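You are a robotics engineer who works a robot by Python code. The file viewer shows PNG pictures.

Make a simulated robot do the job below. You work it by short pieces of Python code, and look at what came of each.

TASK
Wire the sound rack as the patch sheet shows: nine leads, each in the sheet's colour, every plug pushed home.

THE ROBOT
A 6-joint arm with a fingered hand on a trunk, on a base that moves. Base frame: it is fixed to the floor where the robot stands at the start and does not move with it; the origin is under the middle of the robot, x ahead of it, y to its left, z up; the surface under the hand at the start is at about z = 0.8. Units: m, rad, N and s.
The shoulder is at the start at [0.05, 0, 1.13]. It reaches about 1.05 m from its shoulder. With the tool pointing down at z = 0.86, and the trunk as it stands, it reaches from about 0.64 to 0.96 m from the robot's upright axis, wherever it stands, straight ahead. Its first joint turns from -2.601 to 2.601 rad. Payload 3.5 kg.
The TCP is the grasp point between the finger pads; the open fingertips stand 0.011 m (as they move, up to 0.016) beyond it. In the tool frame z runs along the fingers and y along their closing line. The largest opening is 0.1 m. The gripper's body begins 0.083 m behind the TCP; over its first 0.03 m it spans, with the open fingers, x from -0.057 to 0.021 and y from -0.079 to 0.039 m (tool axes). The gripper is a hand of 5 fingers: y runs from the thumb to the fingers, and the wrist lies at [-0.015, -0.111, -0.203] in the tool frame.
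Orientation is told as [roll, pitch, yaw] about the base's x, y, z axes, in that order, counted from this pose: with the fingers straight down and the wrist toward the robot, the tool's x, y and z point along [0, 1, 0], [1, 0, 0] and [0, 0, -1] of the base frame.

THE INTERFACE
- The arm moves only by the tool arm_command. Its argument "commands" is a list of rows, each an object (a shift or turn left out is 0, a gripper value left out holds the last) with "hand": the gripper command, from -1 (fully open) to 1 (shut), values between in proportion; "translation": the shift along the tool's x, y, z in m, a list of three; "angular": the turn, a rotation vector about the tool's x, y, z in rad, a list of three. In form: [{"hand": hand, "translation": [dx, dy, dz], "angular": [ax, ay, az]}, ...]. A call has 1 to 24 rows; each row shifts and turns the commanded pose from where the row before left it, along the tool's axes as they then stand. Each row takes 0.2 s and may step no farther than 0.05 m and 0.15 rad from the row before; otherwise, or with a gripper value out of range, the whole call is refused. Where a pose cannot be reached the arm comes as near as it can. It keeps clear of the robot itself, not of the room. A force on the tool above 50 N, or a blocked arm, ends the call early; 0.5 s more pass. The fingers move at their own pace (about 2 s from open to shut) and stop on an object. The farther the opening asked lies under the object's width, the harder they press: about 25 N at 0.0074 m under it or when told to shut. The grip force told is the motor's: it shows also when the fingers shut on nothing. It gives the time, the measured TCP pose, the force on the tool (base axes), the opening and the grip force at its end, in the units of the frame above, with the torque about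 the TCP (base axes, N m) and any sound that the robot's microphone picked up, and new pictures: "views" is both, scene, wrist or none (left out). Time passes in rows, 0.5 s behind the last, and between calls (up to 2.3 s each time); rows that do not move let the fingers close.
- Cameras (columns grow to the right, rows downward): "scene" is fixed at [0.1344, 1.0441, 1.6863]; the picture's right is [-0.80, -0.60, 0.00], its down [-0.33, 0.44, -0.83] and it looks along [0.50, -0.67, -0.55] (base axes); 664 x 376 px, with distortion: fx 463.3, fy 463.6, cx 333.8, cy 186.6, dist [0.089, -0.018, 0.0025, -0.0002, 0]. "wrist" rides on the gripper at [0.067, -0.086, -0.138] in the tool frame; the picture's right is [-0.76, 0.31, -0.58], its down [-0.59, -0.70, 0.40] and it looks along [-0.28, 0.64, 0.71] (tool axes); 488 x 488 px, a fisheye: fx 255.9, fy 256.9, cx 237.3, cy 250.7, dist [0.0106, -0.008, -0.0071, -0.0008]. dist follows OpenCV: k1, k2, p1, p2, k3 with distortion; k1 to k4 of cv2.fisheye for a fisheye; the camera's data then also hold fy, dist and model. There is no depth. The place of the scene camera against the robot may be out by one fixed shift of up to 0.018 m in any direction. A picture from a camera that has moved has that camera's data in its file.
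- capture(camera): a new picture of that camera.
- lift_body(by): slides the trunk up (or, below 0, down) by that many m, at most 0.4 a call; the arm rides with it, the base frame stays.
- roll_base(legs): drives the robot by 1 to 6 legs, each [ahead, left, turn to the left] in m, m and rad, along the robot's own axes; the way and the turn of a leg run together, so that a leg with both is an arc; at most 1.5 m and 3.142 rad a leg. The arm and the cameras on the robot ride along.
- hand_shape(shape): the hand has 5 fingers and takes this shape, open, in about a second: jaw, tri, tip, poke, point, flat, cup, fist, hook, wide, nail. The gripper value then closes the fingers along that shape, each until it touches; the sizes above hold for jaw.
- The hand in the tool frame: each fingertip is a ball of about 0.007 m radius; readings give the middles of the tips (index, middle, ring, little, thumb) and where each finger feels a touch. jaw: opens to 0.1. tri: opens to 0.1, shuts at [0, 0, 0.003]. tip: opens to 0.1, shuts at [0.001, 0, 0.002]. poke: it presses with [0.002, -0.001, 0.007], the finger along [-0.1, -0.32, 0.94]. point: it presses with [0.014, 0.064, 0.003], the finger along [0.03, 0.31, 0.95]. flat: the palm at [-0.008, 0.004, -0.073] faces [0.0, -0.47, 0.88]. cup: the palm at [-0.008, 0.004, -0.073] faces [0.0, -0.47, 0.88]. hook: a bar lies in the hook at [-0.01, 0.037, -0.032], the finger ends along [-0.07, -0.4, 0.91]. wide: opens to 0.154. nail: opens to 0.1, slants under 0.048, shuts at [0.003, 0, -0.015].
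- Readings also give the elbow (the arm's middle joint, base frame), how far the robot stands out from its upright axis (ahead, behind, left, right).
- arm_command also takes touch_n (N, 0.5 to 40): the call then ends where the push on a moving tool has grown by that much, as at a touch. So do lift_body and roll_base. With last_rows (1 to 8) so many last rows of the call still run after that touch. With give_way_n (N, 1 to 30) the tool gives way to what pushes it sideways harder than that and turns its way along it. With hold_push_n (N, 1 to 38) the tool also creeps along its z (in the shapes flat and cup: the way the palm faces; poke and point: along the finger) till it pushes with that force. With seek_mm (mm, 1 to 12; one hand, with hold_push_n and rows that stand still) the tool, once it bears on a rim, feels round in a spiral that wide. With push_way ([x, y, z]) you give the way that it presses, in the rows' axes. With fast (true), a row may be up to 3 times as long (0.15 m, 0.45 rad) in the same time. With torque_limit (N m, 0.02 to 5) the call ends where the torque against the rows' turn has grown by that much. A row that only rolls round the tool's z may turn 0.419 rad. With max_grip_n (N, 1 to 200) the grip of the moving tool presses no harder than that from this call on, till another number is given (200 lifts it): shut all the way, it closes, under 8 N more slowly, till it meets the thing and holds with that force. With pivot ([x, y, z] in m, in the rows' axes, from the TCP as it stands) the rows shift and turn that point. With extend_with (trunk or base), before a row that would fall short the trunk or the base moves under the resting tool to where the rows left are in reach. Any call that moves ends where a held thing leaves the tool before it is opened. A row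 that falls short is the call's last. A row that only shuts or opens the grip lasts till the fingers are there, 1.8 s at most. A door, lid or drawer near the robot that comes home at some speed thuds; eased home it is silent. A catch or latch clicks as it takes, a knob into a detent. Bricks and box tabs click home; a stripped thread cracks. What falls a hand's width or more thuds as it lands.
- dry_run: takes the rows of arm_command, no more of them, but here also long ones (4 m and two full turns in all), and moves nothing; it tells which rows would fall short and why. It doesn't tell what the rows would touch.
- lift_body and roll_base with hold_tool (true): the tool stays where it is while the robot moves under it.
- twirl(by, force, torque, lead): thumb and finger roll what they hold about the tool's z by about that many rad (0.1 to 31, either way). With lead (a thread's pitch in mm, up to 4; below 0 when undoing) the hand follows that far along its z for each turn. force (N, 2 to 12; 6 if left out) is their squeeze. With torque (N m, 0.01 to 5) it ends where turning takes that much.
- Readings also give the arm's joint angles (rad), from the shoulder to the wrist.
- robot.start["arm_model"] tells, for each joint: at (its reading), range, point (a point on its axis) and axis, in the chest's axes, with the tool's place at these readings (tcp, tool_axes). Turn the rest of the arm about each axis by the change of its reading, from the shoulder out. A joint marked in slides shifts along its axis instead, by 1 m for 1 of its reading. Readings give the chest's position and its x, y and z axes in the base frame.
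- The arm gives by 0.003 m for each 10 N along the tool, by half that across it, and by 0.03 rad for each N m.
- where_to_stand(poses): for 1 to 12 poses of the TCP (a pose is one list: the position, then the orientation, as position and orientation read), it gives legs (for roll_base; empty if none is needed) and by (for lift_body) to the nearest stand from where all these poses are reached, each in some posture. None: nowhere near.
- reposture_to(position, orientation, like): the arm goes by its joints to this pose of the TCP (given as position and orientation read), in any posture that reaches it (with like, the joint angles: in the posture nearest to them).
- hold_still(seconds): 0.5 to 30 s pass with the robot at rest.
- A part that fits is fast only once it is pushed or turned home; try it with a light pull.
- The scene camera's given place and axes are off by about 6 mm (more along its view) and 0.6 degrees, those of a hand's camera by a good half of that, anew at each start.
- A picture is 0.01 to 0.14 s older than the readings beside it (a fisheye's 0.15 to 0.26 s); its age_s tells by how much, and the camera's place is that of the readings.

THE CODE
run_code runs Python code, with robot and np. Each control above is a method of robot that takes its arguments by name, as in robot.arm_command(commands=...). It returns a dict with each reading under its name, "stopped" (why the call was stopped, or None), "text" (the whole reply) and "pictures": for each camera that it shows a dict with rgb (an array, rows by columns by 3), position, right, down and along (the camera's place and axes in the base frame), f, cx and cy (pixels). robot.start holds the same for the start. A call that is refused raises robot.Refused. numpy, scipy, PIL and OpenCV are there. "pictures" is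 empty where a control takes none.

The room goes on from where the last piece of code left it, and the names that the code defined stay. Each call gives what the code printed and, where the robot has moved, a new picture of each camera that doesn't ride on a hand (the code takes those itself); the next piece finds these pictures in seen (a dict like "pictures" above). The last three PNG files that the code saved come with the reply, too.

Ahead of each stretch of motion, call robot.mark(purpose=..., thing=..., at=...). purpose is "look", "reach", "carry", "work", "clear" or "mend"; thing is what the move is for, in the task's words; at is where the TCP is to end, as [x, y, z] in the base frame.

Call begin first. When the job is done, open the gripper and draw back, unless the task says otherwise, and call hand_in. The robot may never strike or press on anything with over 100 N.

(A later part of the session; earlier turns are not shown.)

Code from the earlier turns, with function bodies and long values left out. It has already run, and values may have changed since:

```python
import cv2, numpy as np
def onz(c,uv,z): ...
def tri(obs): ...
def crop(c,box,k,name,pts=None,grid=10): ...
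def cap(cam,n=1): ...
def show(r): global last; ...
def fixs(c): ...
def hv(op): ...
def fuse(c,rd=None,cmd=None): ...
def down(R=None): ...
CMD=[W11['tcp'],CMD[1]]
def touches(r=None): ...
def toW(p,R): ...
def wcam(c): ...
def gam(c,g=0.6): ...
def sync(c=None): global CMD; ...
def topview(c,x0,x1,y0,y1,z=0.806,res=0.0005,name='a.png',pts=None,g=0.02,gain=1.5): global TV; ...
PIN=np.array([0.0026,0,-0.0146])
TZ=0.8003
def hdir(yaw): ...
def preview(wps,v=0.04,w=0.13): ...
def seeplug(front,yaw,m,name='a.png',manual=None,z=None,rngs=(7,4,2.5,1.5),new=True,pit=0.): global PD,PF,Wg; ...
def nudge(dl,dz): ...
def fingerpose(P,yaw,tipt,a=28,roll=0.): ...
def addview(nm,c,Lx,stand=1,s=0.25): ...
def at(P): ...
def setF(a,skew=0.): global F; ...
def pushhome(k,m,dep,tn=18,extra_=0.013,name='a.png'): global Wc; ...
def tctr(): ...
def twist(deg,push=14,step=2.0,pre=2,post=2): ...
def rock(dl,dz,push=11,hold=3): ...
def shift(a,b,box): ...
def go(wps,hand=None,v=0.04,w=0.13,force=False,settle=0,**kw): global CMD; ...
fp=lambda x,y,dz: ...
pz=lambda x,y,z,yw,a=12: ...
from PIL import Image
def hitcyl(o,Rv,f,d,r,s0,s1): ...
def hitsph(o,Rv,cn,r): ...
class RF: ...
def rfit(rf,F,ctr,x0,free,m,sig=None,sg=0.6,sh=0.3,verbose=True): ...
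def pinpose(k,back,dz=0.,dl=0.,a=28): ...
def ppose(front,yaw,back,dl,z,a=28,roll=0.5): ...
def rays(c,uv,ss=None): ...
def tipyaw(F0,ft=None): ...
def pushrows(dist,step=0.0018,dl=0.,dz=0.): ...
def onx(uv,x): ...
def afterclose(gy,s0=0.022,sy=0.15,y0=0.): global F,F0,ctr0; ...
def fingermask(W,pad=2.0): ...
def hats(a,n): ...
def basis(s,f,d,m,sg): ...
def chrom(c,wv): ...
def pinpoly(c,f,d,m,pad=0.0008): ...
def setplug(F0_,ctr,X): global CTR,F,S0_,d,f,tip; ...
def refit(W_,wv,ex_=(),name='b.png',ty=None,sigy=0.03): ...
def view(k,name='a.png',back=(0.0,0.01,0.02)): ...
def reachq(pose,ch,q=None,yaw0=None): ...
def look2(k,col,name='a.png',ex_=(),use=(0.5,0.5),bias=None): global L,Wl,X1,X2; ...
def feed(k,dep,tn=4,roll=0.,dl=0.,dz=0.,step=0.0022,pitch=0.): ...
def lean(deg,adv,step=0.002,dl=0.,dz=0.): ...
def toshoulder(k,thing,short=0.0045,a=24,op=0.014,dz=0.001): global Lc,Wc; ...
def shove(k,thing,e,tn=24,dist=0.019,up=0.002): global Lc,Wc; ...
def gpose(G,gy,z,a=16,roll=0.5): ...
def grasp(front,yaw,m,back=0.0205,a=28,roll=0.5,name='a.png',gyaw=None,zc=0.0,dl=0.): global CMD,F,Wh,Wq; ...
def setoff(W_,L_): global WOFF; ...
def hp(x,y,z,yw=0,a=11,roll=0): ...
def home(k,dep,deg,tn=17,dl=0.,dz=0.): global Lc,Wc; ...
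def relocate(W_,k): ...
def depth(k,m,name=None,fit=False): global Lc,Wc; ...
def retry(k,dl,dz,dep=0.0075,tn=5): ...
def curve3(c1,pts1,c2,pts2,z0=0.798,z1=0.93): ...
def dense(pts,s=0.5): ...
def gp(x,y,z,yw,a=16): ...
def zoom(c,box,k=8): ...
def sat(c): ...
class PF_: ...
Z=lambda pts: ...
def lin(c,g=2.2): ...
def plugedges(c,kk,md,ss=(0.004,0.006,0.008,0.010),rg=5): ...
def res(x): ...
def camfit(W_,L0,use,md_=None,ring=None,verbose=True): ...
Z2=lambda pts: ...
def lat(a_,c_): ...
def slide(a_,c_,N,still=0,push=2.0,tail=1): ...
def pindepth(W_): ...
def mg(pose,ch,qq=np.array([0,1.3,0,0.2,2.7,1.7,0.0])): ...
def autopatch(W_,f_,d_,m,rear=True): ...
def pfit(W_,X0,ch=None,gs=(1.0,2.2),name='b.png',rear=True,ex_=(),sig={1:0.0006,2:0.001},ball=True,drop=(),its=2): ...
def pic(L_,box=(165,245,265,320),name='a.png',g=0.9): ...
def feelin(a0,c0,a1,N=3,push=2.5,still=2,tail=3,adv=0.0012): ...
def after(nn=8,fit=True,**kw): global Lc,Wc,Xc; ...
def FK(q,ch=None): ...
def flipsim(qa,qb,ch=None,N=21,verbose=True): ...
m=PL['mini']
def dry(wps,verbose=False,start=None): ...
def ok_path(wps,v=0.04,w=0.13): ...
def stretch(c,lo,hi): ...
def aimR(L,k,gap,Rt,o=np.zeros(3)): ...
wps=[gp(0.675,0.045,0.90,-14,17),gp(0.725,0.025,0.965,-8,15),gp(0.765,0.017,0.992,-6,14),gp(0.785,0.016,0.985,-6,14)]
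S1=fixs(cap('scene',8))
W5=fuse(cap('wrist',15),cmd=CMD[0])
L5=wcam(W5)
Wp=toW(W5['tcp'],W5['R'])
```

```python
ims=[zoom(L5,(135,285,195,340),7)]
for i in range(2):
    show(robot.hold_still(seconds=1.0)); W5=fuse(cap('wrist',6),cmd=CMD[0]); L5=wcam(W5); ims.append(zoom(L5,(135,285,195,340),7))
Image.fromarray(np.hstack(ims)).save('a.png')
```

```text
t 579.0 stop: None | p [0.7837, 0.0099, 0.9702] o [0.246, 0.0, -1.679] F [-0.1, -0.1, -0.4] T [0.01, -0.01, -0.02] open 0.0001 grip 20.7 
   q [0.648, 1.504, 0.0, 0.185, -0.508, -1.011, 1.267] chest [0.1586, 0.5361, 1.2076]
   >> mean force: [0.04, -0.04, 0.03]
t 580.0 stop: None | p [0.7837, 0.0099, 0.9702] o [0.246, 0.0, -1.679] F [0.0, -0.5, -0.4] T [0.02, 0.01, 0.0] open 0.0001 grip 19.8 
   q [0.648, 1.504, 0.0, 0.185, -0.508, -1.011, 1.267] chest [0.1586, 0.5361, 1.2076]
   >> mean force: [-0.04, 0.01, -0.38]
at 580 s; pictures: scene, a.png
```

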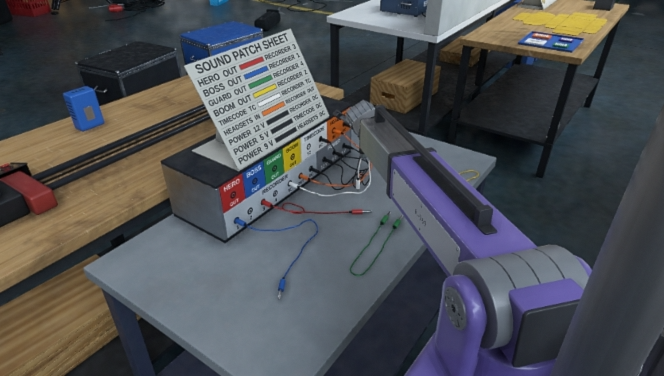

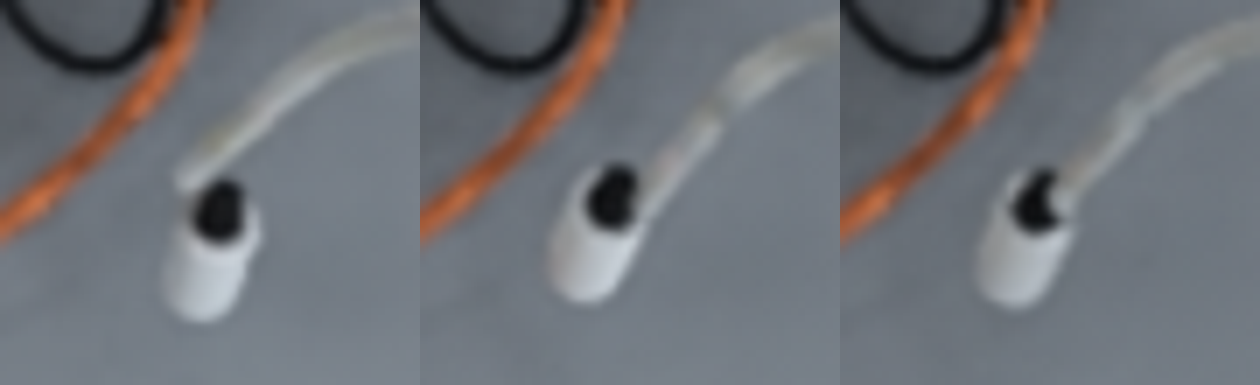

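```python
wps=[gp(0.776,0.017,0.964,-6,14),gp(0.744,0.02,0.949,-6,15),gp(0.708,0.025,0.926,-7,16),gp(0.678,0.03,0.893,-8,17),gp(0.656,0.035,0.848,-8,18)]; preview(wps,v=0.012)
if ok_path(wps,v=0.012): go(wps,v=0.012,settle=2)
W5=fuse(cap('wrist',4),cmd=CMD[0]); L5=wcam(W5)
topview(L5,0.60,0.92,-0.14,0.16,res=0.0004,name='a.png',g=0.02,gain=1.2)
```

```text
rows 18 margins [1.7835 0.579  0.0976 2.3032 1.0026 1.626 ] jump 0.02 q [ 0.7821  1.2423  0.      0.0976 -0.5591 -0.69    1.3759] {'wrist': 0.261, 'base': 0.241, 'cam': 0.196, 'fore': 0.302, 'palm': 0.221, 'kn': 0.253}
t 584.4 stop: None | p [0.6571, 0.0299, 0.8335] o [0.312, 0.0, -1.713] F [1.1, -0.1, 0.2] T [-0.02, 0.03, -0.03] open 0.0001 grip 20.6 
   q [0.768, 1.243, 0.0, 0.096, -0.56, -0.693, 1.375] chest [0.1583, 0.5362, 1.2076]
   >> mean force: [1.18, -0.61, -0.34]
   >> joints allow a turn about the tool's z of: [2.094, -0.349]
at 584 s; pictures: scene, a.png
```

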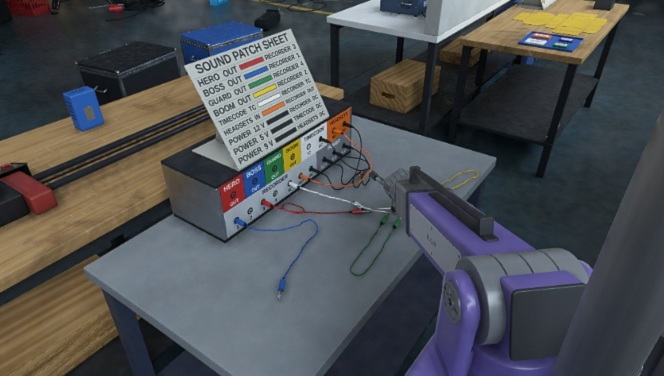

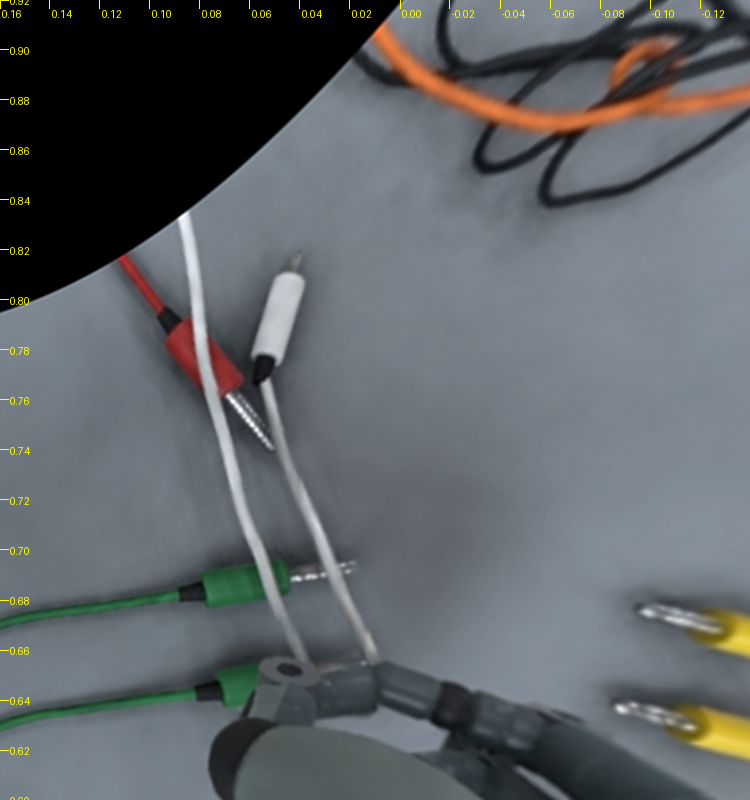

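```python
robot.mark(purpose='mend',thing='fallen plug of the white lead: take it again',at=[0.79,0.045,0.83])
go([gp(0.664,0.035,0.836,-8,18)],v=0.008)
show(robot.arm_command(commands=[{'hand':hv(0.021)}])); sync()
wps=[gp(0.675,0.035,0.865,-9,18),gp(0.74,0.035,0.865,-14,19),gp(0.78,0.04,0.845,-16,19)]; preview(wps,v=0.025)
if ok_path(wps,v=0.025): go(wps,v=0.025,settle=2)
W5=fuse(cap('wrist',4),cmd=CMD[0]); L5=wcam(W5)
crop(gam(L5,0.7),(60,200,320,440),4,'a.png')
S1=fixs(cap('scene',8)); crop(gam(S1,0.8),(300,160,420,245),9,'b.png')
```

```text
t 585.3 stop: None | p [0.6649, 0.0307, 0.8207] o [0.312, 0.0, -1.713] F [0.0, 0.1, 0.1] T [0.04, -0.02, -0.04] open 0.0001 grip 20.2 
   q [0.756, 1.227, 0.0, 0.105, -0.579, -0.684, 1.405] chest [0.1583, 0.5362, 1.2076]
   >> joints allow a turn about the tool's z of: [2.094, -0.349]
t 586.4 stop: None | p [0.6649, 0.0304, 0.8206] o [0.312, 0.0, -1.713] F [0.5, -0.6, 0.4] T [-0.01, 0.02, 0.02] open 0.0212 grip 0.0 
   q [0.756, 1.225, 0.0, 0.106, -0.579, -0.684, 1.405] chest [0.1583, 0.5362, 1.2076]
   >> mean force: [-0.02, -0.35, -0.1]
   >> joints allow a turn about the tool's z of: [2.094, -0.349]
rows 7 margins [1.8021 0.5821 0.1077 2.1821 1.1271 1.3149] jump 0.07 q [ 0.6167  1.2836  0.      0.1932 -0.6803 -0.88    1.6871] {'wrist': 0.216, 'base': 0.217, 'cam': 0.16, 'fore': 0.262, 'palm': 0.217, 'kn': 0.256}
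t 588.5 stop: None | p [0.779, 0.0352, 0.8315] o [0.331, -0.001, -1.856] F [0.6, 0.3, -0.2] T [0.0, 0.0, -0.04] open 0.0212 grip 0.1 
   q [0.606, 1.285, 0.0, 0.19, -0.677, -0.878, 1.682] chest [0.1586, 0.5362, 1.2076]
   >> mean force: [0.53, 0.43, -0.91]
   >> joints allow a turn about the tool's z of: [1.92, -0.698]
at 589 s; pictures: scene, a.png, b.png
```

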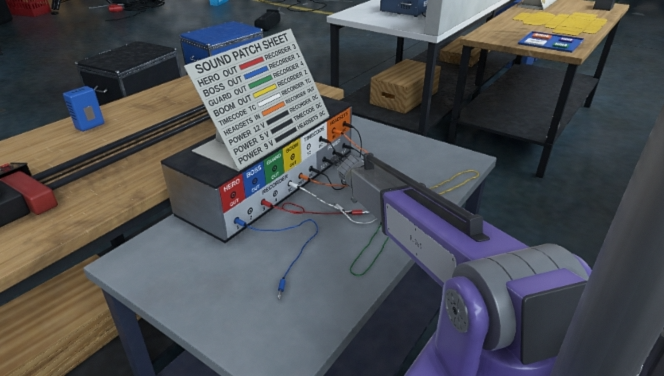

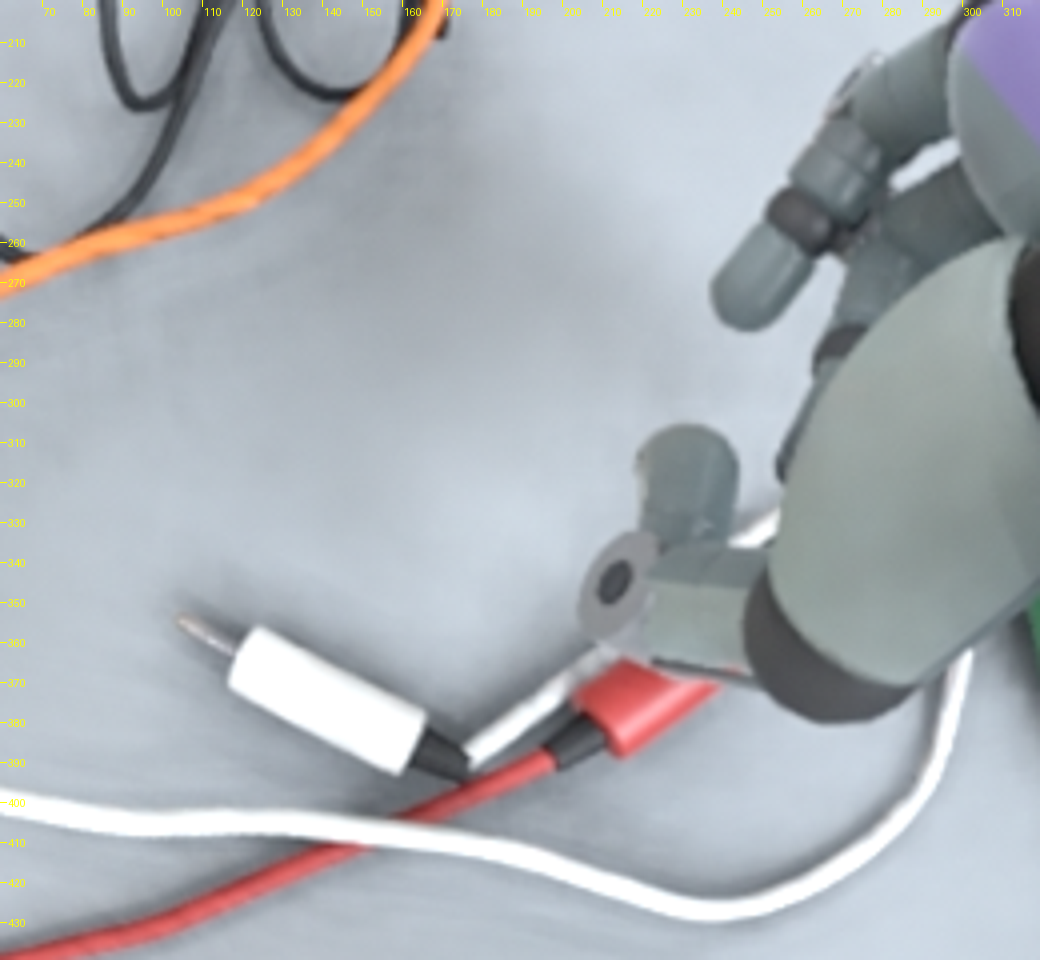

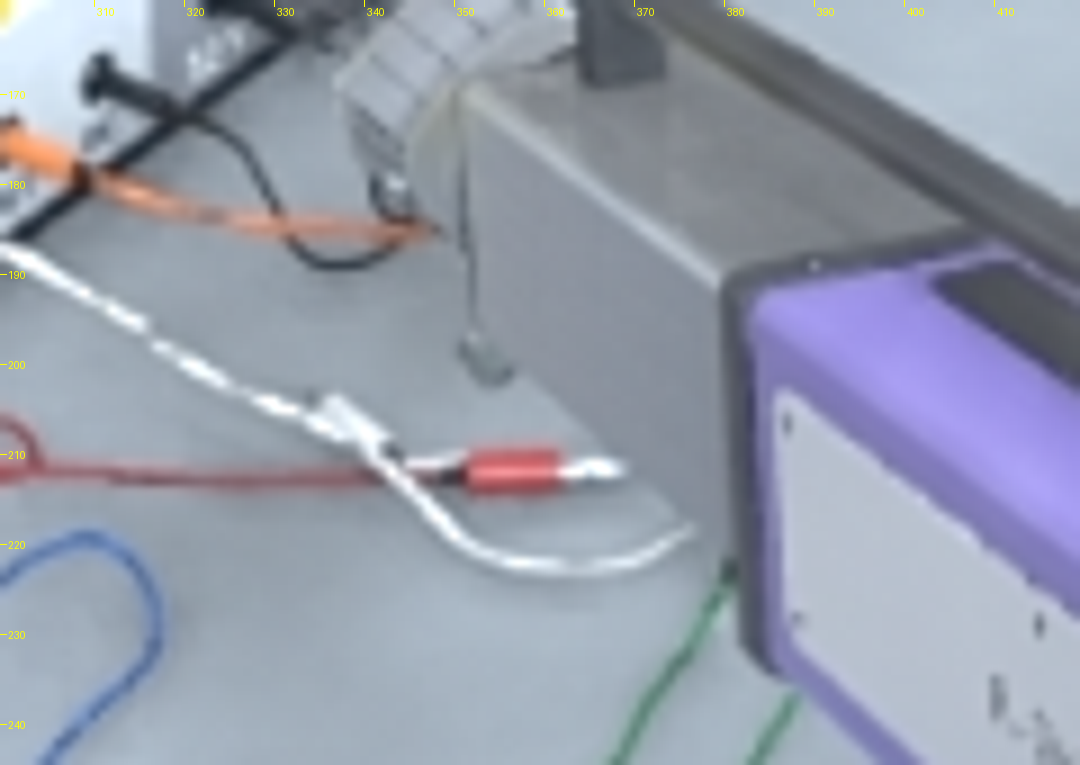

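```python
f0=onz(L5,(120.5,364),TZ+0.0061)[0]; r0=onz(L5,(162,385.5),TZ+0.0061)[0]; y2=np.arctan2(*(f0-r0)[[1,0]]); print(f0,r0,np.degrees(y2))
Wg=W5; front,yaw=seeplug(f0,y2,m,rngs=(3,2,1.5),new=False,name='b.png')
topview(L5,0.68,0.94,0.0,0.22,res=0.0003,name='a.png',g=0.02,gain=1.2)
print(curve3(L5,[(65,400),(100,405),(130,405),(160,407.5),(190,414),(215,423),(240,427),(270,418),(292,395)],S1,[(310,193),(318,198),(326,203),(334,206.5),(340,210),(345,214),(350,219),(356,222),(364,223),(371,221.5),(376,218.5)]).round(3))
```

```text
[0.8476 0.0915 0.8064] [0.8179 0.1003 0.8064] -16.511968408833166
fit: front 15.0 mm ahead, off left/up -0.1 -0.0 mm, yaw -0.1 pitch 0.0 deg, rms 0.13 px
front [0.8475 0.0913 0.8064] yaw -16.7 box 76 329
[[0.873 0.125 0.83  0.063]
 [0.853 0.122 0.825 0.121]
 [0.836 0.118 0.821 0.028]
 [0.818 0.116 0.817 0.025]
 [0.798 0.117 0.813 0.075]
 [0.782 0.122 0.811 0.024]
 [0.763 0.124 0.807 0.049]
 [0.74  0.117 0.804 0.083]
 [0.721 0.099 0.803 0.052]]
at 589 s; pictures: b.png, a.png
```

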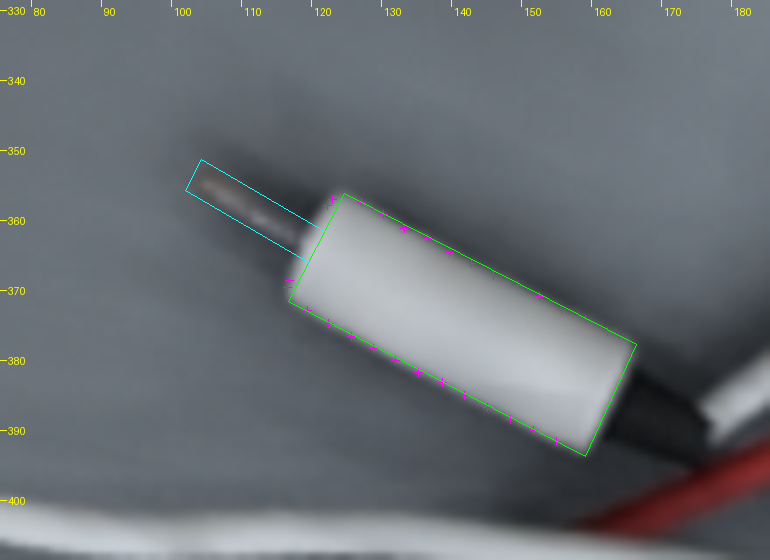

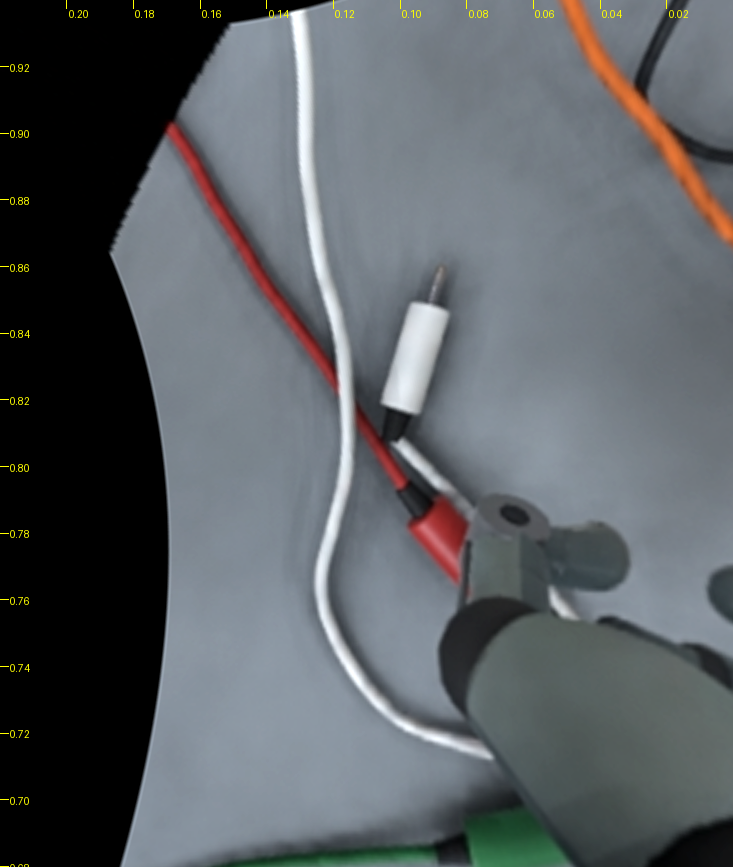

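```python
gy=np.radians(-7); aW=18
Pg=gpose(front-0.0215*hdir(yaw)-0.001*hdir(yaw+np.pi/2),gy,0.8081,a=aW,roll=0); Ppre=(Pg[0]+[0,0,0.027]-0.004*hdir(gy),Pg[1])
go([gp(0.805,0.075,0.848,-10,18),Ppre],hand=hv(0.0185),v=0.02,settle=2)
front,yaw=seeplug(front,yaw,m,rngs=(3,2.5,1.5),name='b.png')
crop(gam(Wg,0.7),(130,240,310,390),6,'a.png')
```

```text
t 590.0 stop: None | p [0.8217, 0.0896, 0.8213] o [0.31, -0.004, -1.705] F [0.4, -0.1, 0.2] T [0.02, 0.01, 0.02] open 0.0181 grip 0.1 
   q [0.518, 1.271, 0.0, 0.19, -0.667, -0.846, 1.623] chest [0.1587, 0.5363, 1.2076]
   >> mean force: [0.49, 0.19, -0.19]
   >> joints allow a turn about the tool's z of: [1.745, -0.698]
fit: front 15.2 mm ahead, off left/up 1.2 -0.0 mm, yaw -0.6 pitch -0.0 deg, rms 0.14 px
front [0.848  0.0922 0.8064] yaw -17.3 box 148 259
at 590 s; pictures: scene, b.png, a.png
```

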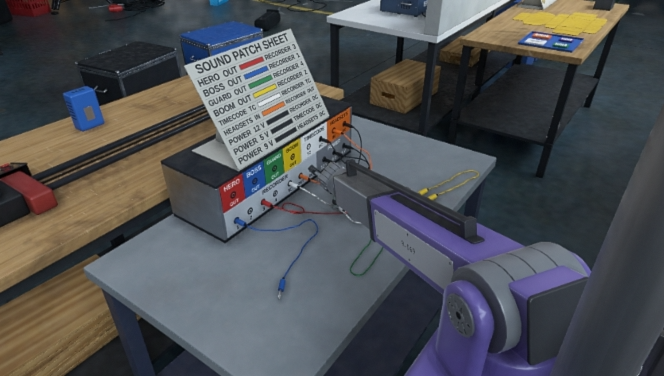

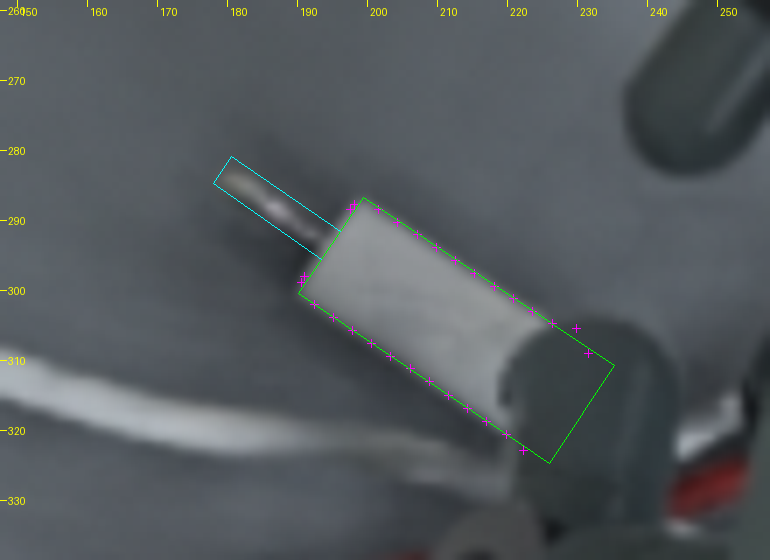

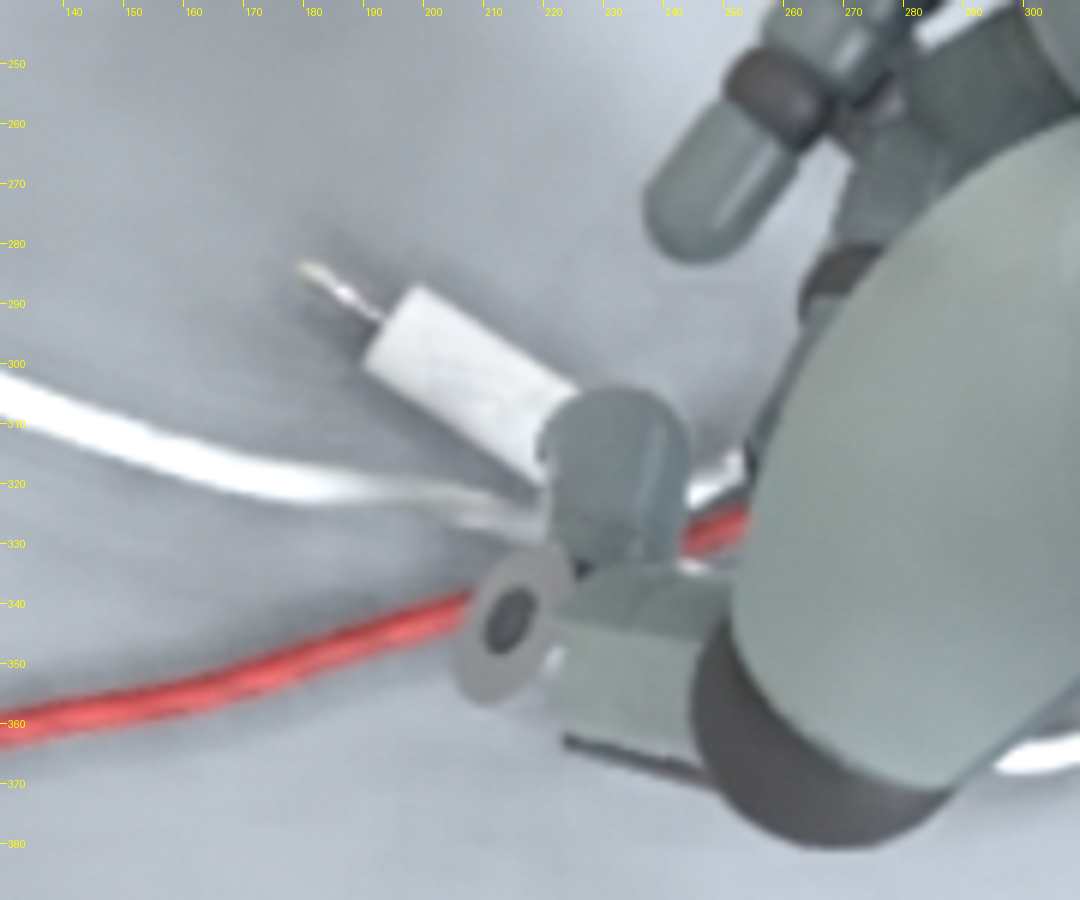

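```python
gy=np.radians(-10); lf=hdir(yaw+np.pi/2); G=front-0.0215*hdir(yaw)
wps=[gpose(G-0.002*lf,gy,0.8081+0.012,a=aW,roll=0),gpose(G-0.004*lf,gy,0.8081+0.005,a=aW,roll=0),gpose(G-0.013*lf,gy,0.8081+0.003,a=aW,roll=0)]
go(wps,v=0.004,touch_n=4,max_grip_n=5,settle=1)
front2,yaw2=seeplug(front-0.009*lf,yaw,m,rngs=(6,3,1.5),name='b.png')
crop(gam(Wg,0.7),(130,240,310,390),6,'a.png'); print(touches())
```

```text
t 592.4 stop: None | p [0.8233, 0.0816, 0.799] o [0.312, -0.003, -1.748] F [1.7, 1.1, 2.5] T [0.05, 0.03, -0.03] open 0.0182 grip 0.1 
   q [0.524, 1.243, 0.0, 0.208, -0.695, -0.848, 1.684] chest [0.1587, 0.5365, 1.2077]
   >> joints allow a turn about the tool's z of: [1.571, -0.698]
fit: front 16.5 mm ahead, off left/up 2.6 0.0 mm, yaw 0.8 pitch -0.0 deg, rms 0.09 px
front [0.8476 0.0858 0.8064] yaw -16.4 box 157 250
[None, None, None, None, None]
at 593 s; pictures: scene, b.png, a.png
```

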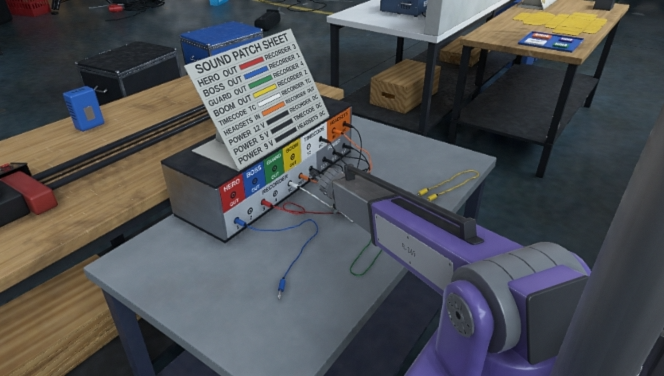

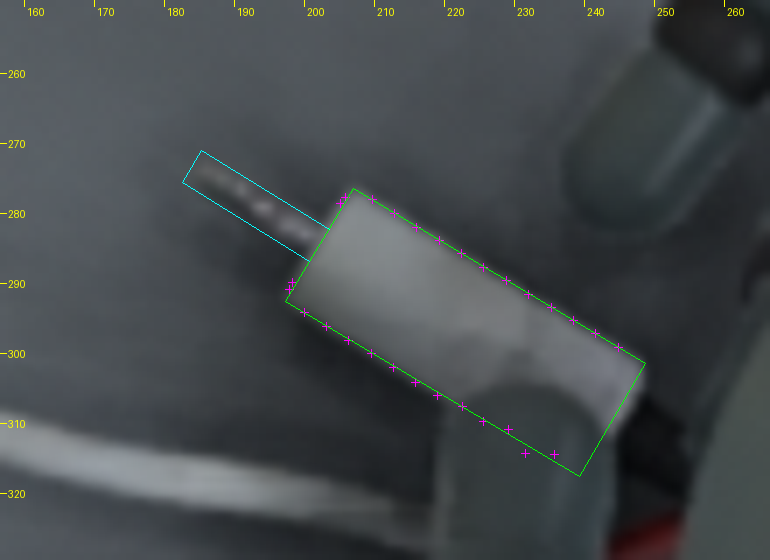

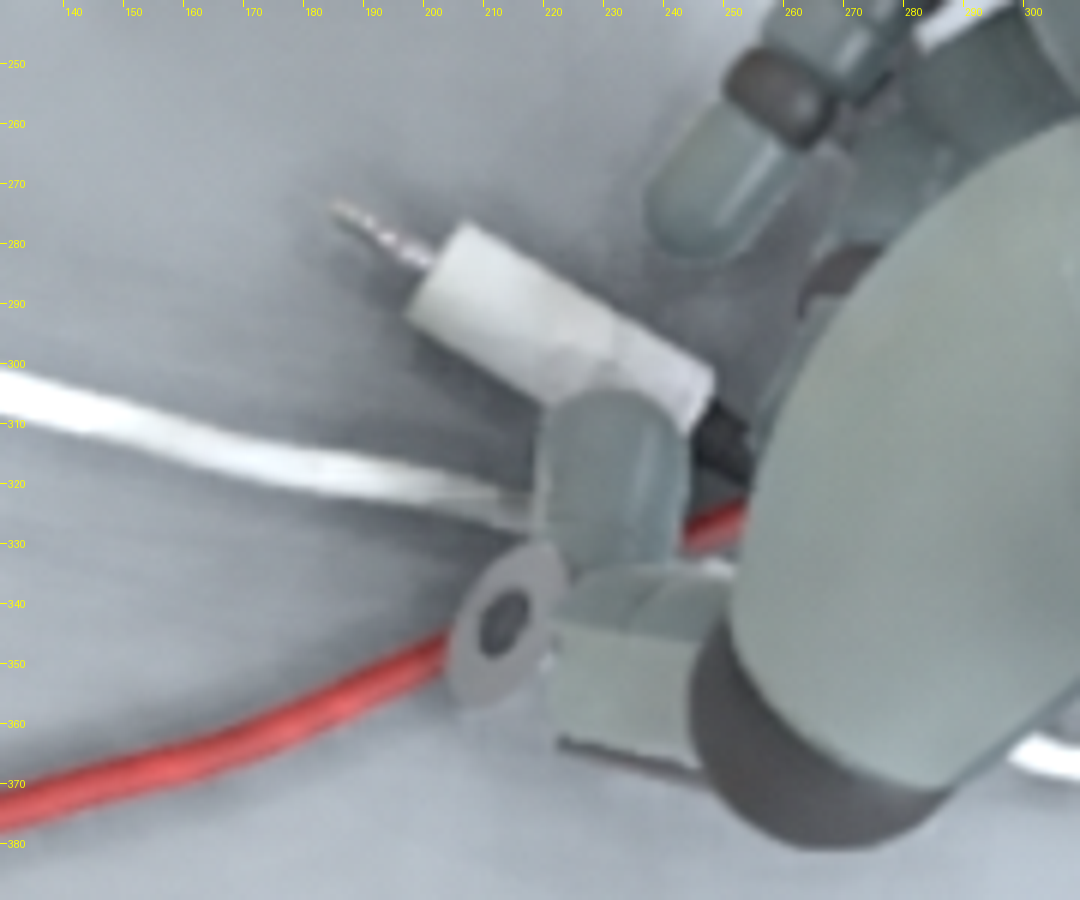

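```python
G=front2-0.0215*hdir(yaw2)
wps=[gpose(G-0.006*lf,gy,0.8081+0.0055,a=aW,roll=0),gpose(G-0.019*lf,gy,0.8081+0.0045,a=aW,roll=0),gpose(G-0.021*lf,gy,0.8081+0.002,a=aW,roll=0)]
go(wps,v=0.004,touch_n=4,max_grip_n=5,settle=2)
front2,yaw2=seeplug(front2-0.016*lf,yaw2,m,rngs=(6,3,1.5),name='b.png')
crop(gam(Wg,0.7),(130,240,310,390),6,'a.png'); print(touches())
```

```text
t 594.4 stop: None | p [0.8198, 0.066, 0.7956] o [0.312, -0.003, -1.748] F [0.7, -0.3, 2.2] T [0.09, -0.01, -0.02] open 0.0178 grip 0.0 
   q [0.546, 1.243, 0.0, 0.211, -0.686, -0.834, 1.662] chest [0.1585, 0.5366, 1.2077]
   >> mean force: [0.11, 1.27, 2.61]
   >> joints allow a turn about the tool's z of: [1.396, -0.698]
fit: front 14.7 mm ahead, off left/up -0.4 0.0 mm, yaw -4.5 pitch 0.0 deg, rms 0.09 px
front [0.842  0.0692 0.8064] yaw -20.9 box 161 248
[None, None, None, None, None]
at 594 s; pictures: scene, b.png, a.png
```

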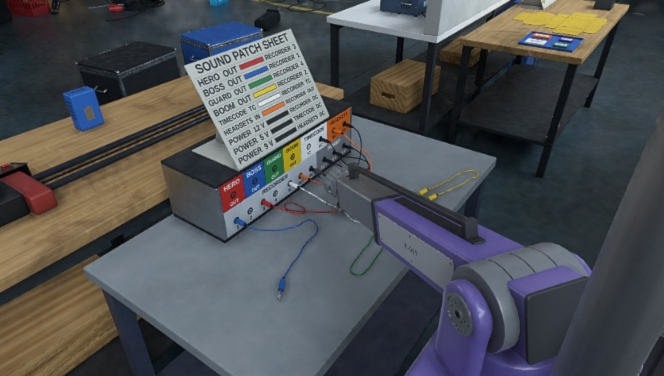

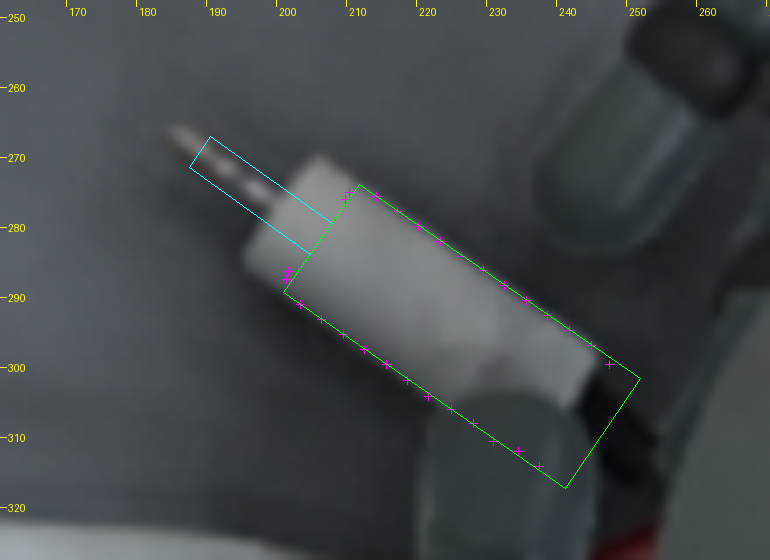

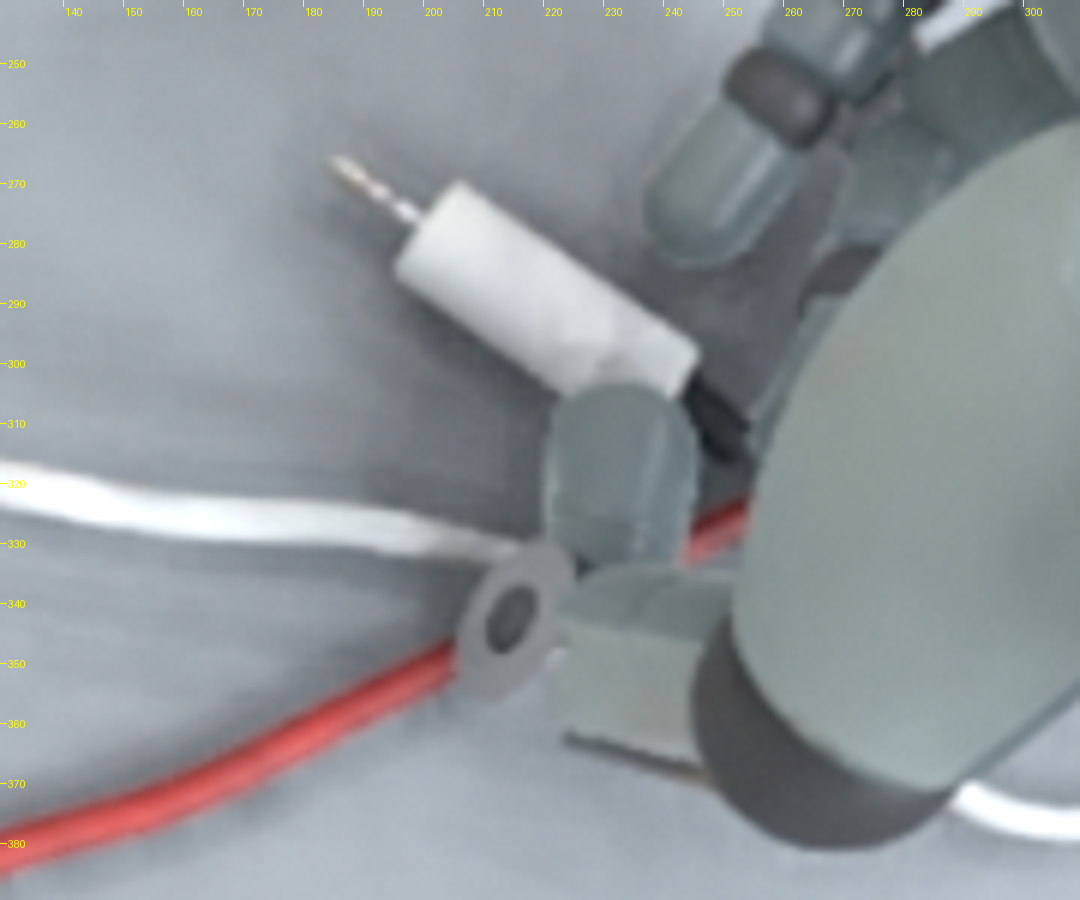

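```python
front,yaw=seeplug(front2+0.0045*hdir(yaw2),yaw2,m,rngs=(2.5,1.5),name='b.png',new=False)
gy=np.radians(-14); G=front-0.0215*hdir(yaw)
go([(CMD[0]+[0.001,0,0.004],CMD[1]),gpose(G-0.001*lf,gy,0.8081+0.006,a=aW,roll=3)],v=0.004,w=0.05)
ok=grasp(front,yaw,m,back=0.0215,a=aW,roll=3,gyaw=gy,dl=-0.001); print(ok,touches(),last['fingertips'])
if ok: afterclose(gy,s0=0.0215,y0=-0.05)
```

```text
fit: front 15.0 mm ahead, off left/up -0.0 0.0 mm, yaw 0.0 pitch 0.0 deg, rms 0.08 px
front [0.8463 0.0675 0.8064] yaw -20.9 box 155 244
t 595.5 stop: None | p [0.8248, 0.0676, 0.7995] o [0.314, 0.054, -1.82] F [-0.4, 0.4, -0.2] T [-0.04, -0.05, 0.04] open 0.0178 grip 0.1 
   q [0.541, 1.262, 0.0, 0.22, -0.632, -0.897, 1.691] chest [0.1588, 0.5362, 1.2076]
   >> joints allow a turn about the tool's z of: [1.222, -0.698]
t 596.9 stop: None | p [0.8243, 0.0668, 0.7954] o [0.312, 0.055, -1.819] F [1.5, 0.3, 3.3] T [0.02, 0.04, -0.05] open 0.0186 grip 0.0 
   q [0.543, 1.255, 0.0, 0.222, -0.634, -0.892, 1.693] chest [0.1587, 0.5365, 1.2077]
   >> touch: [-, -, [-0.0318, 0.0096, -0.0313], -, -]
   >> joints allow a turn about the tool's z of: [1.222, -0.698]
t 598.6 stop: None | p [0.8245, 0.067, 0.7954] o [0.314, 0.052, -1.822] F [0.1, 1.5, 3.7] T [0.02, -0.01, -0.03] open 0.0038 grip 4.3 
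   q [0.541, 1.255, 0.0, 0.222, -0.635, -0.892, 1.695] chest [0.1585, 0.5366, 1.2077]
   >> mean force: [1.62, 0.58, 2.19]
   >> touch: [[0.0041, 0.0034, -0.0137], -, -, -, [0.0019, -0.0075, -0.0124]]
   >> joints allow a turn about the tool's z of: [1.222, -0.698]
True [[0.0041, 0.0034, -0.0137], None, None, None, [0.0019, -0.0075, -0.0124]] [[0.0035, 0.0075, -0.0158], [-0.009, -0.0141, -0.0383], [-0.0226, -0.0188, -0.046], [-0.0318, -0.0167, -0.0552], [0.0026, -0.0124, -0.0141]]
pinch height over axis mm [4.4 3.6]
fit: front 21.8 mm ahead, off left/up 0.3 -0.1 mm, yaw -1.3 pitch 0.0 deg, rms 0.05 px
ctr0 [ 0.0018 -0.0022 -0.0112] yaw in hand -4.2, tip line 1.0
at 599 s; pictures: scene, b.png, a.png
```

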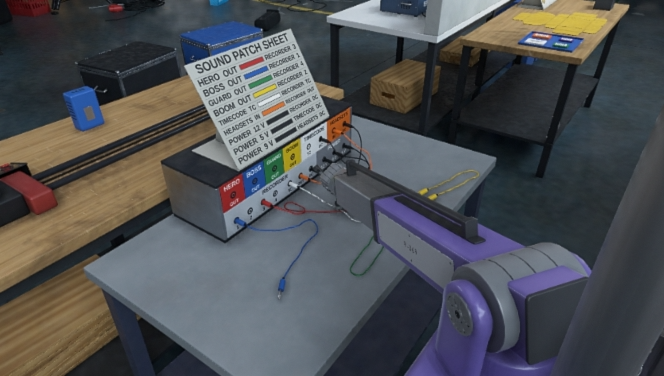

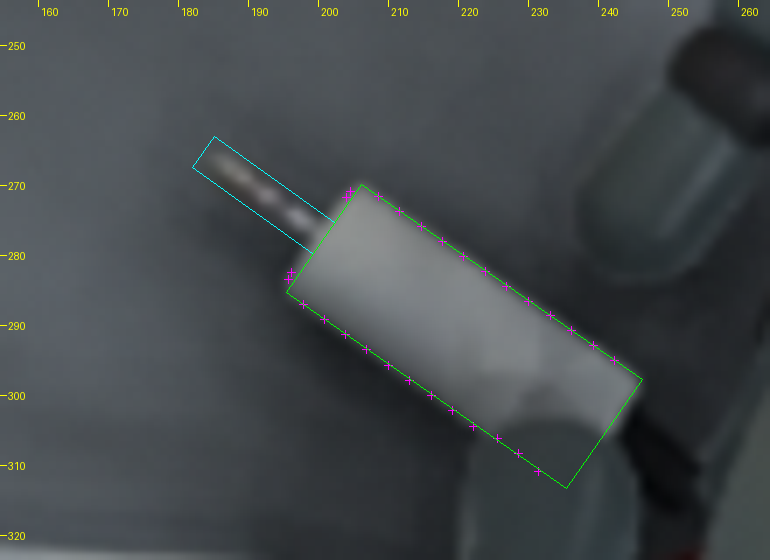

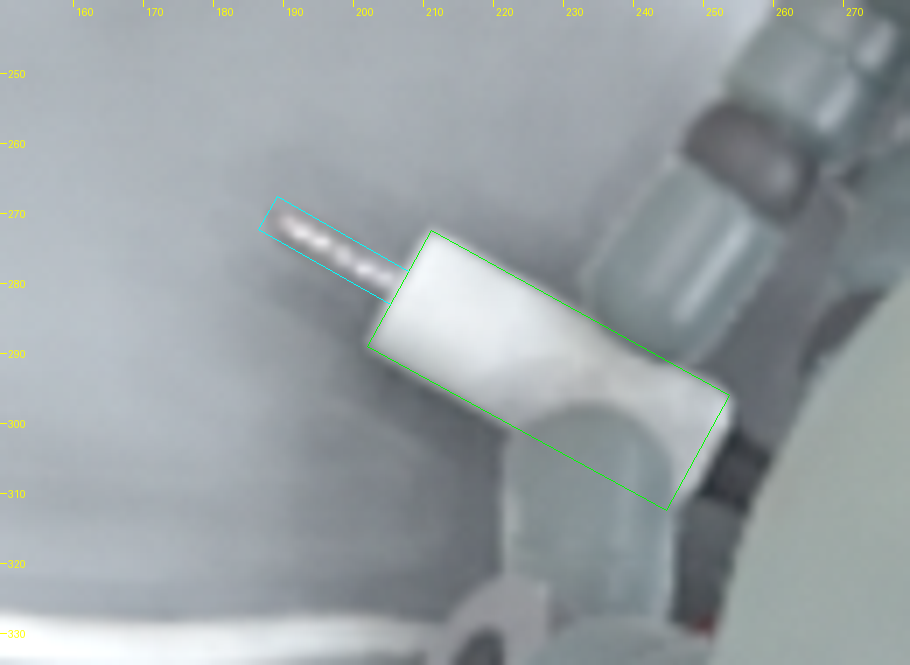

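```python
gy=np.radians(-10); aW=19
P1=gpose(np.array([0.806,0.016,0]),gy,0.8081+0.0025,a=aW,roll=0)
wps=[(CMD[0]+[0,-0.002,0.014],CMD[1]),(P1[0]+[0.002,0.006,0.012],P1[1]),P1]
go(wps,v=0.012,settle=1)
show(robot.arm_command(commands=[{'hand':hv(0.016)},{},{},{},{}],max_grip_n=5,hold_push_n=3.5,push_way=down())); print(touches())
Wg=sync(fuse(cap('wrist',3)))
Wp=toW(Wg['tcp'],Wg['R']); Pp=Wp[0]+Wp[1]@PIN; print(Pp)
front,yaw=seeplug(Pp+0.0215*hdir(gy-0.07),gy-0.07,m,rngs=(6,3,1.5),name='b.png',new=False); print('back',(front-Pp)@hdir(yaw),'left',(front-Pp)@hdir(yaw+np.pi/2))
crop(gam(Wg,0.7),(130,220,310,390),6,'a.png')
```

```text
t 600.6 stop: None | p [0.8054, 0.0098, 0.7963] o [0.335, 0.0, -1.758] F [0.1, 0.6, 2.3] T [0.0, -0.03, -0.03] open 0.0034 grip 4.9 
   q [0.628, 1.248, 0.0, 0.227, -0.653, -0.775, 1.595] chest [0.1584, 0.5364, 1.2077]
   >> touch: [[0.0034, 0.0036, -0.0131], -, -, -, [0.0018, -0.0058, -0.0114]]
   >> joints allow a turn about the tool's z of: [1.222, -0.524]
t 603.0 stop: None | p [0.8049, 0.0095, 0.7937] o [0.335, 0.0, -1.758] F [-0.5, -1.5, 3.9] T [-0.01, 0.01, 0.03] open 0.0165 grip 0.1 
   q [0.628, 1.244, 0.0, 0.229, -0.656, -0.773, 1.599] chest [0.1584, 0.5363, 1.2077]
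   >> mean force: [-0.37, -0.4, 2.15]
   >> touch: [[-0.0021, 0.0123, -0.0079], -, -, -, [-0.0013, -0.0169, -0.007]]
   >> joints allow a turn about the tool's z of: [1.222, -0.524]
[[-0.0021, 0.0123, -0.0079], None, None, None, [-0.0013, -0.0169, -0.007]]
[0.806  0.0153 0.8082]
fit: front 16.8 mm ahead, off left/up 3.3 -0.0 mm, yaw 10.4 pitch 0.0 deg, rms 0.44 px
front [0.8298 0.0159 0.8064] yaw -3.6 box 159 247
back 0.023774979365697356 left 0.0020700866503148
at 603 s; pictures: scene, b.png, a.png
```

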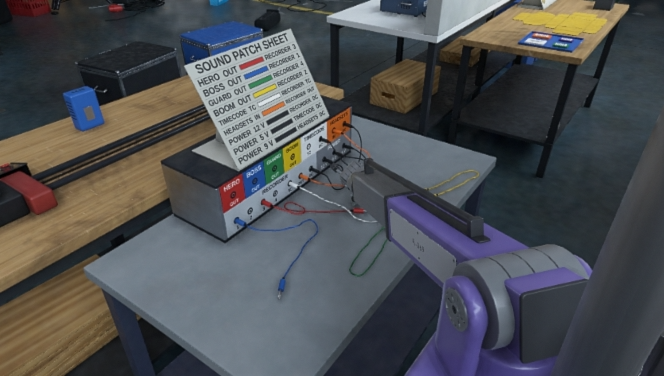

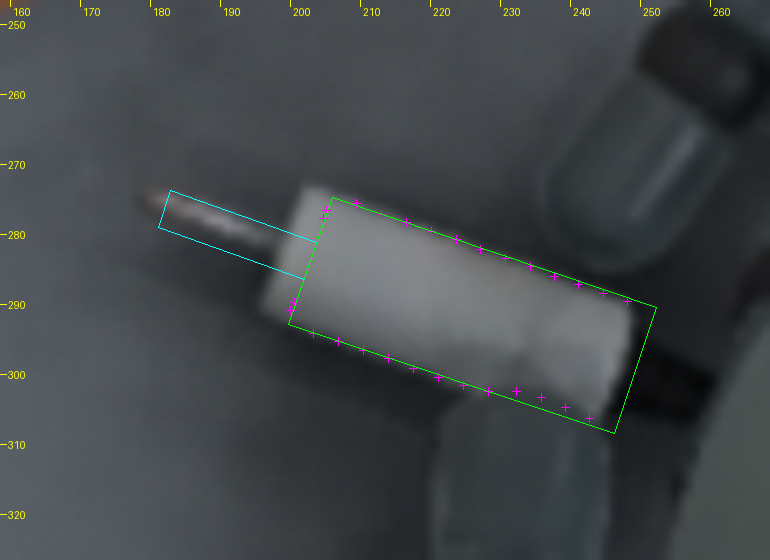

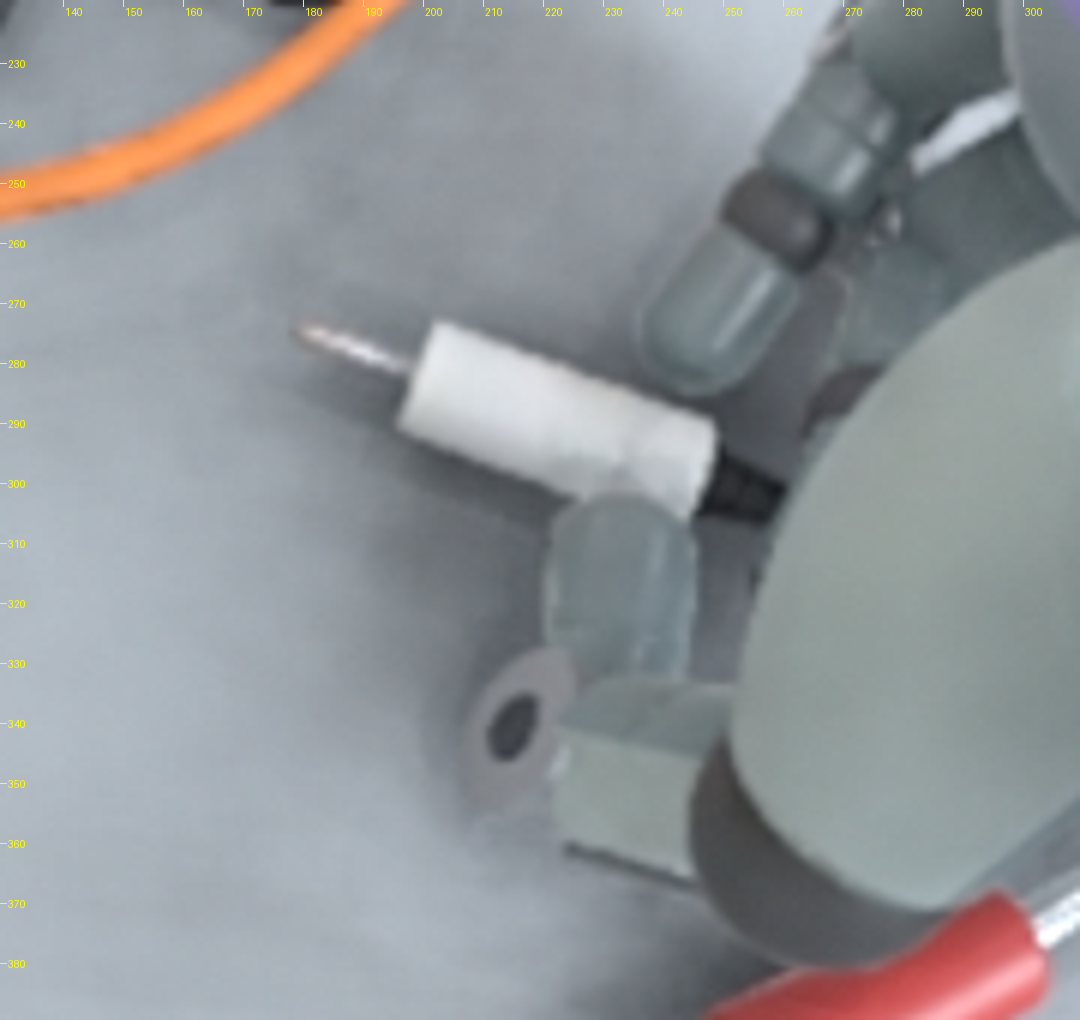

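```python
front,yaw=seeplug(front+0.0027*hdir(yaw),yaw,m,rngs=(2.5,1.5),name='b.png',new=False)
gy=np.radians(-5); G=front-0.020*hdir(yaw)
go([(CMD[0]+[0.001,0,0.0025],CMD[1]),gpose(G,gy,0.8081+0.002,a=aW,roll=0),gpose(G,gy,0.8075,a=aW,roll=0)],v=0.003,w=0.04)
show(robot.arm_command(commands=[{},{},{'hand':1.0},{'hand':1.0}],max_grip_n=5,hold_push_n=4,push_way=down()))
show(robot.arm_command(commands=[{'hand':1.0},{}],max_grip_n=11,hold_push_n=4,push_way=down()))
Wq=sync(fuse(cap('wrist',15))); afterclose(gy,s0=0.020,y0=0.0); print(last['fingertips'])
```

```text
fit: front 15.1 mm ahead, off left/up 0.1 0.0 mm, yaw -1.0 pitch 0.0 deg, rms 0.25 px
front [0.8326 0.0155 0.8064] yaw -4.6 box 155 246
t 604.5 stop: None | p [0.811, 0.0116, 0.7927] o [0.33, 0.001, -1.659] F [-1.2, -0.9, 3.3] T [0.02, 0.01, 0.02] open 0.0164 grip 0.0 
   q [0.637, 1.244, 0.0, 0.227, -0.602, -0.717, 1.475] chest [0.1584, 0.5363, 1.2077]
   >> touch: [[-0.0018, 0.0136, -0.0084], -, -, -, [-0.0009, -0.0174, -0.0085]]
   >> joints allow a turn about the tool's z of: [1.222, -0.524]
t 605.9 stop: None | p [0.8144, 0.0113, 0.7926] o [0.33, 0.001, -1.66] F [0.2, 0.4, 2.9] T [0.01, -0.01, 0.04] open 0.0078 grip 5.7 
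   q [0.637, 1.243, 0.0, 0.229, -0.602, -0.717, 1.475] chest [0.1585, 0.5363, 1.2076]
   >> mean force: [-0.48, 0.08, 3.95]
   >> touch: [[0.0023, 0.0066, -0.0143], -, -, -, [0.0008, -0.0073, -0.0142]]
   >> joints allow a turn about the tool's z of: [1.222, -0.524]
t 606.8 stop: None | p [0.8125, 0.0122, 0.7931] o [0.33, 0.001, -1.659] F [0.7, 0.8, 5.0] T [0.01, 0.03, 0.02] open 0.0057 grip 11.4 
   q [0.637, 1.243, 0.0, 0.227, -0.602, -0.716, 1.475] chest [0.1584, 0.5364, 1.2077]
   >> mean force: [0.51, 0.52, 4.22]
   >> touch: [[0.0022, 0.0061, -0.0141], -, -, -, [0.0029, -0.0067, -0.0136]]
   >> joints allow a turn about the tool's z of: [1.222, -0.524]
pinch height over axis mm [1.3 2.6]
fit: front 19.6 mm ahead, off left/up 1.0 -0.0 mm, yaw 0.4 pitch 0.0 deg, rms 0.15 px
ctr0 [ 0.0024 -0.0003 -0.0134] yaw in hand 0.4, tip line 3.3
[[0.0033, 0.0099, -0.0144], [-0.0078, -0.0167, -0.0467], [-0.0226, -0.02, -0.0539], [-0.0316, -0.0182, -0.0602], [0.0027, -0.0105, -0.016]]
at 607 s; pictures: scene, b.png, a.png
```

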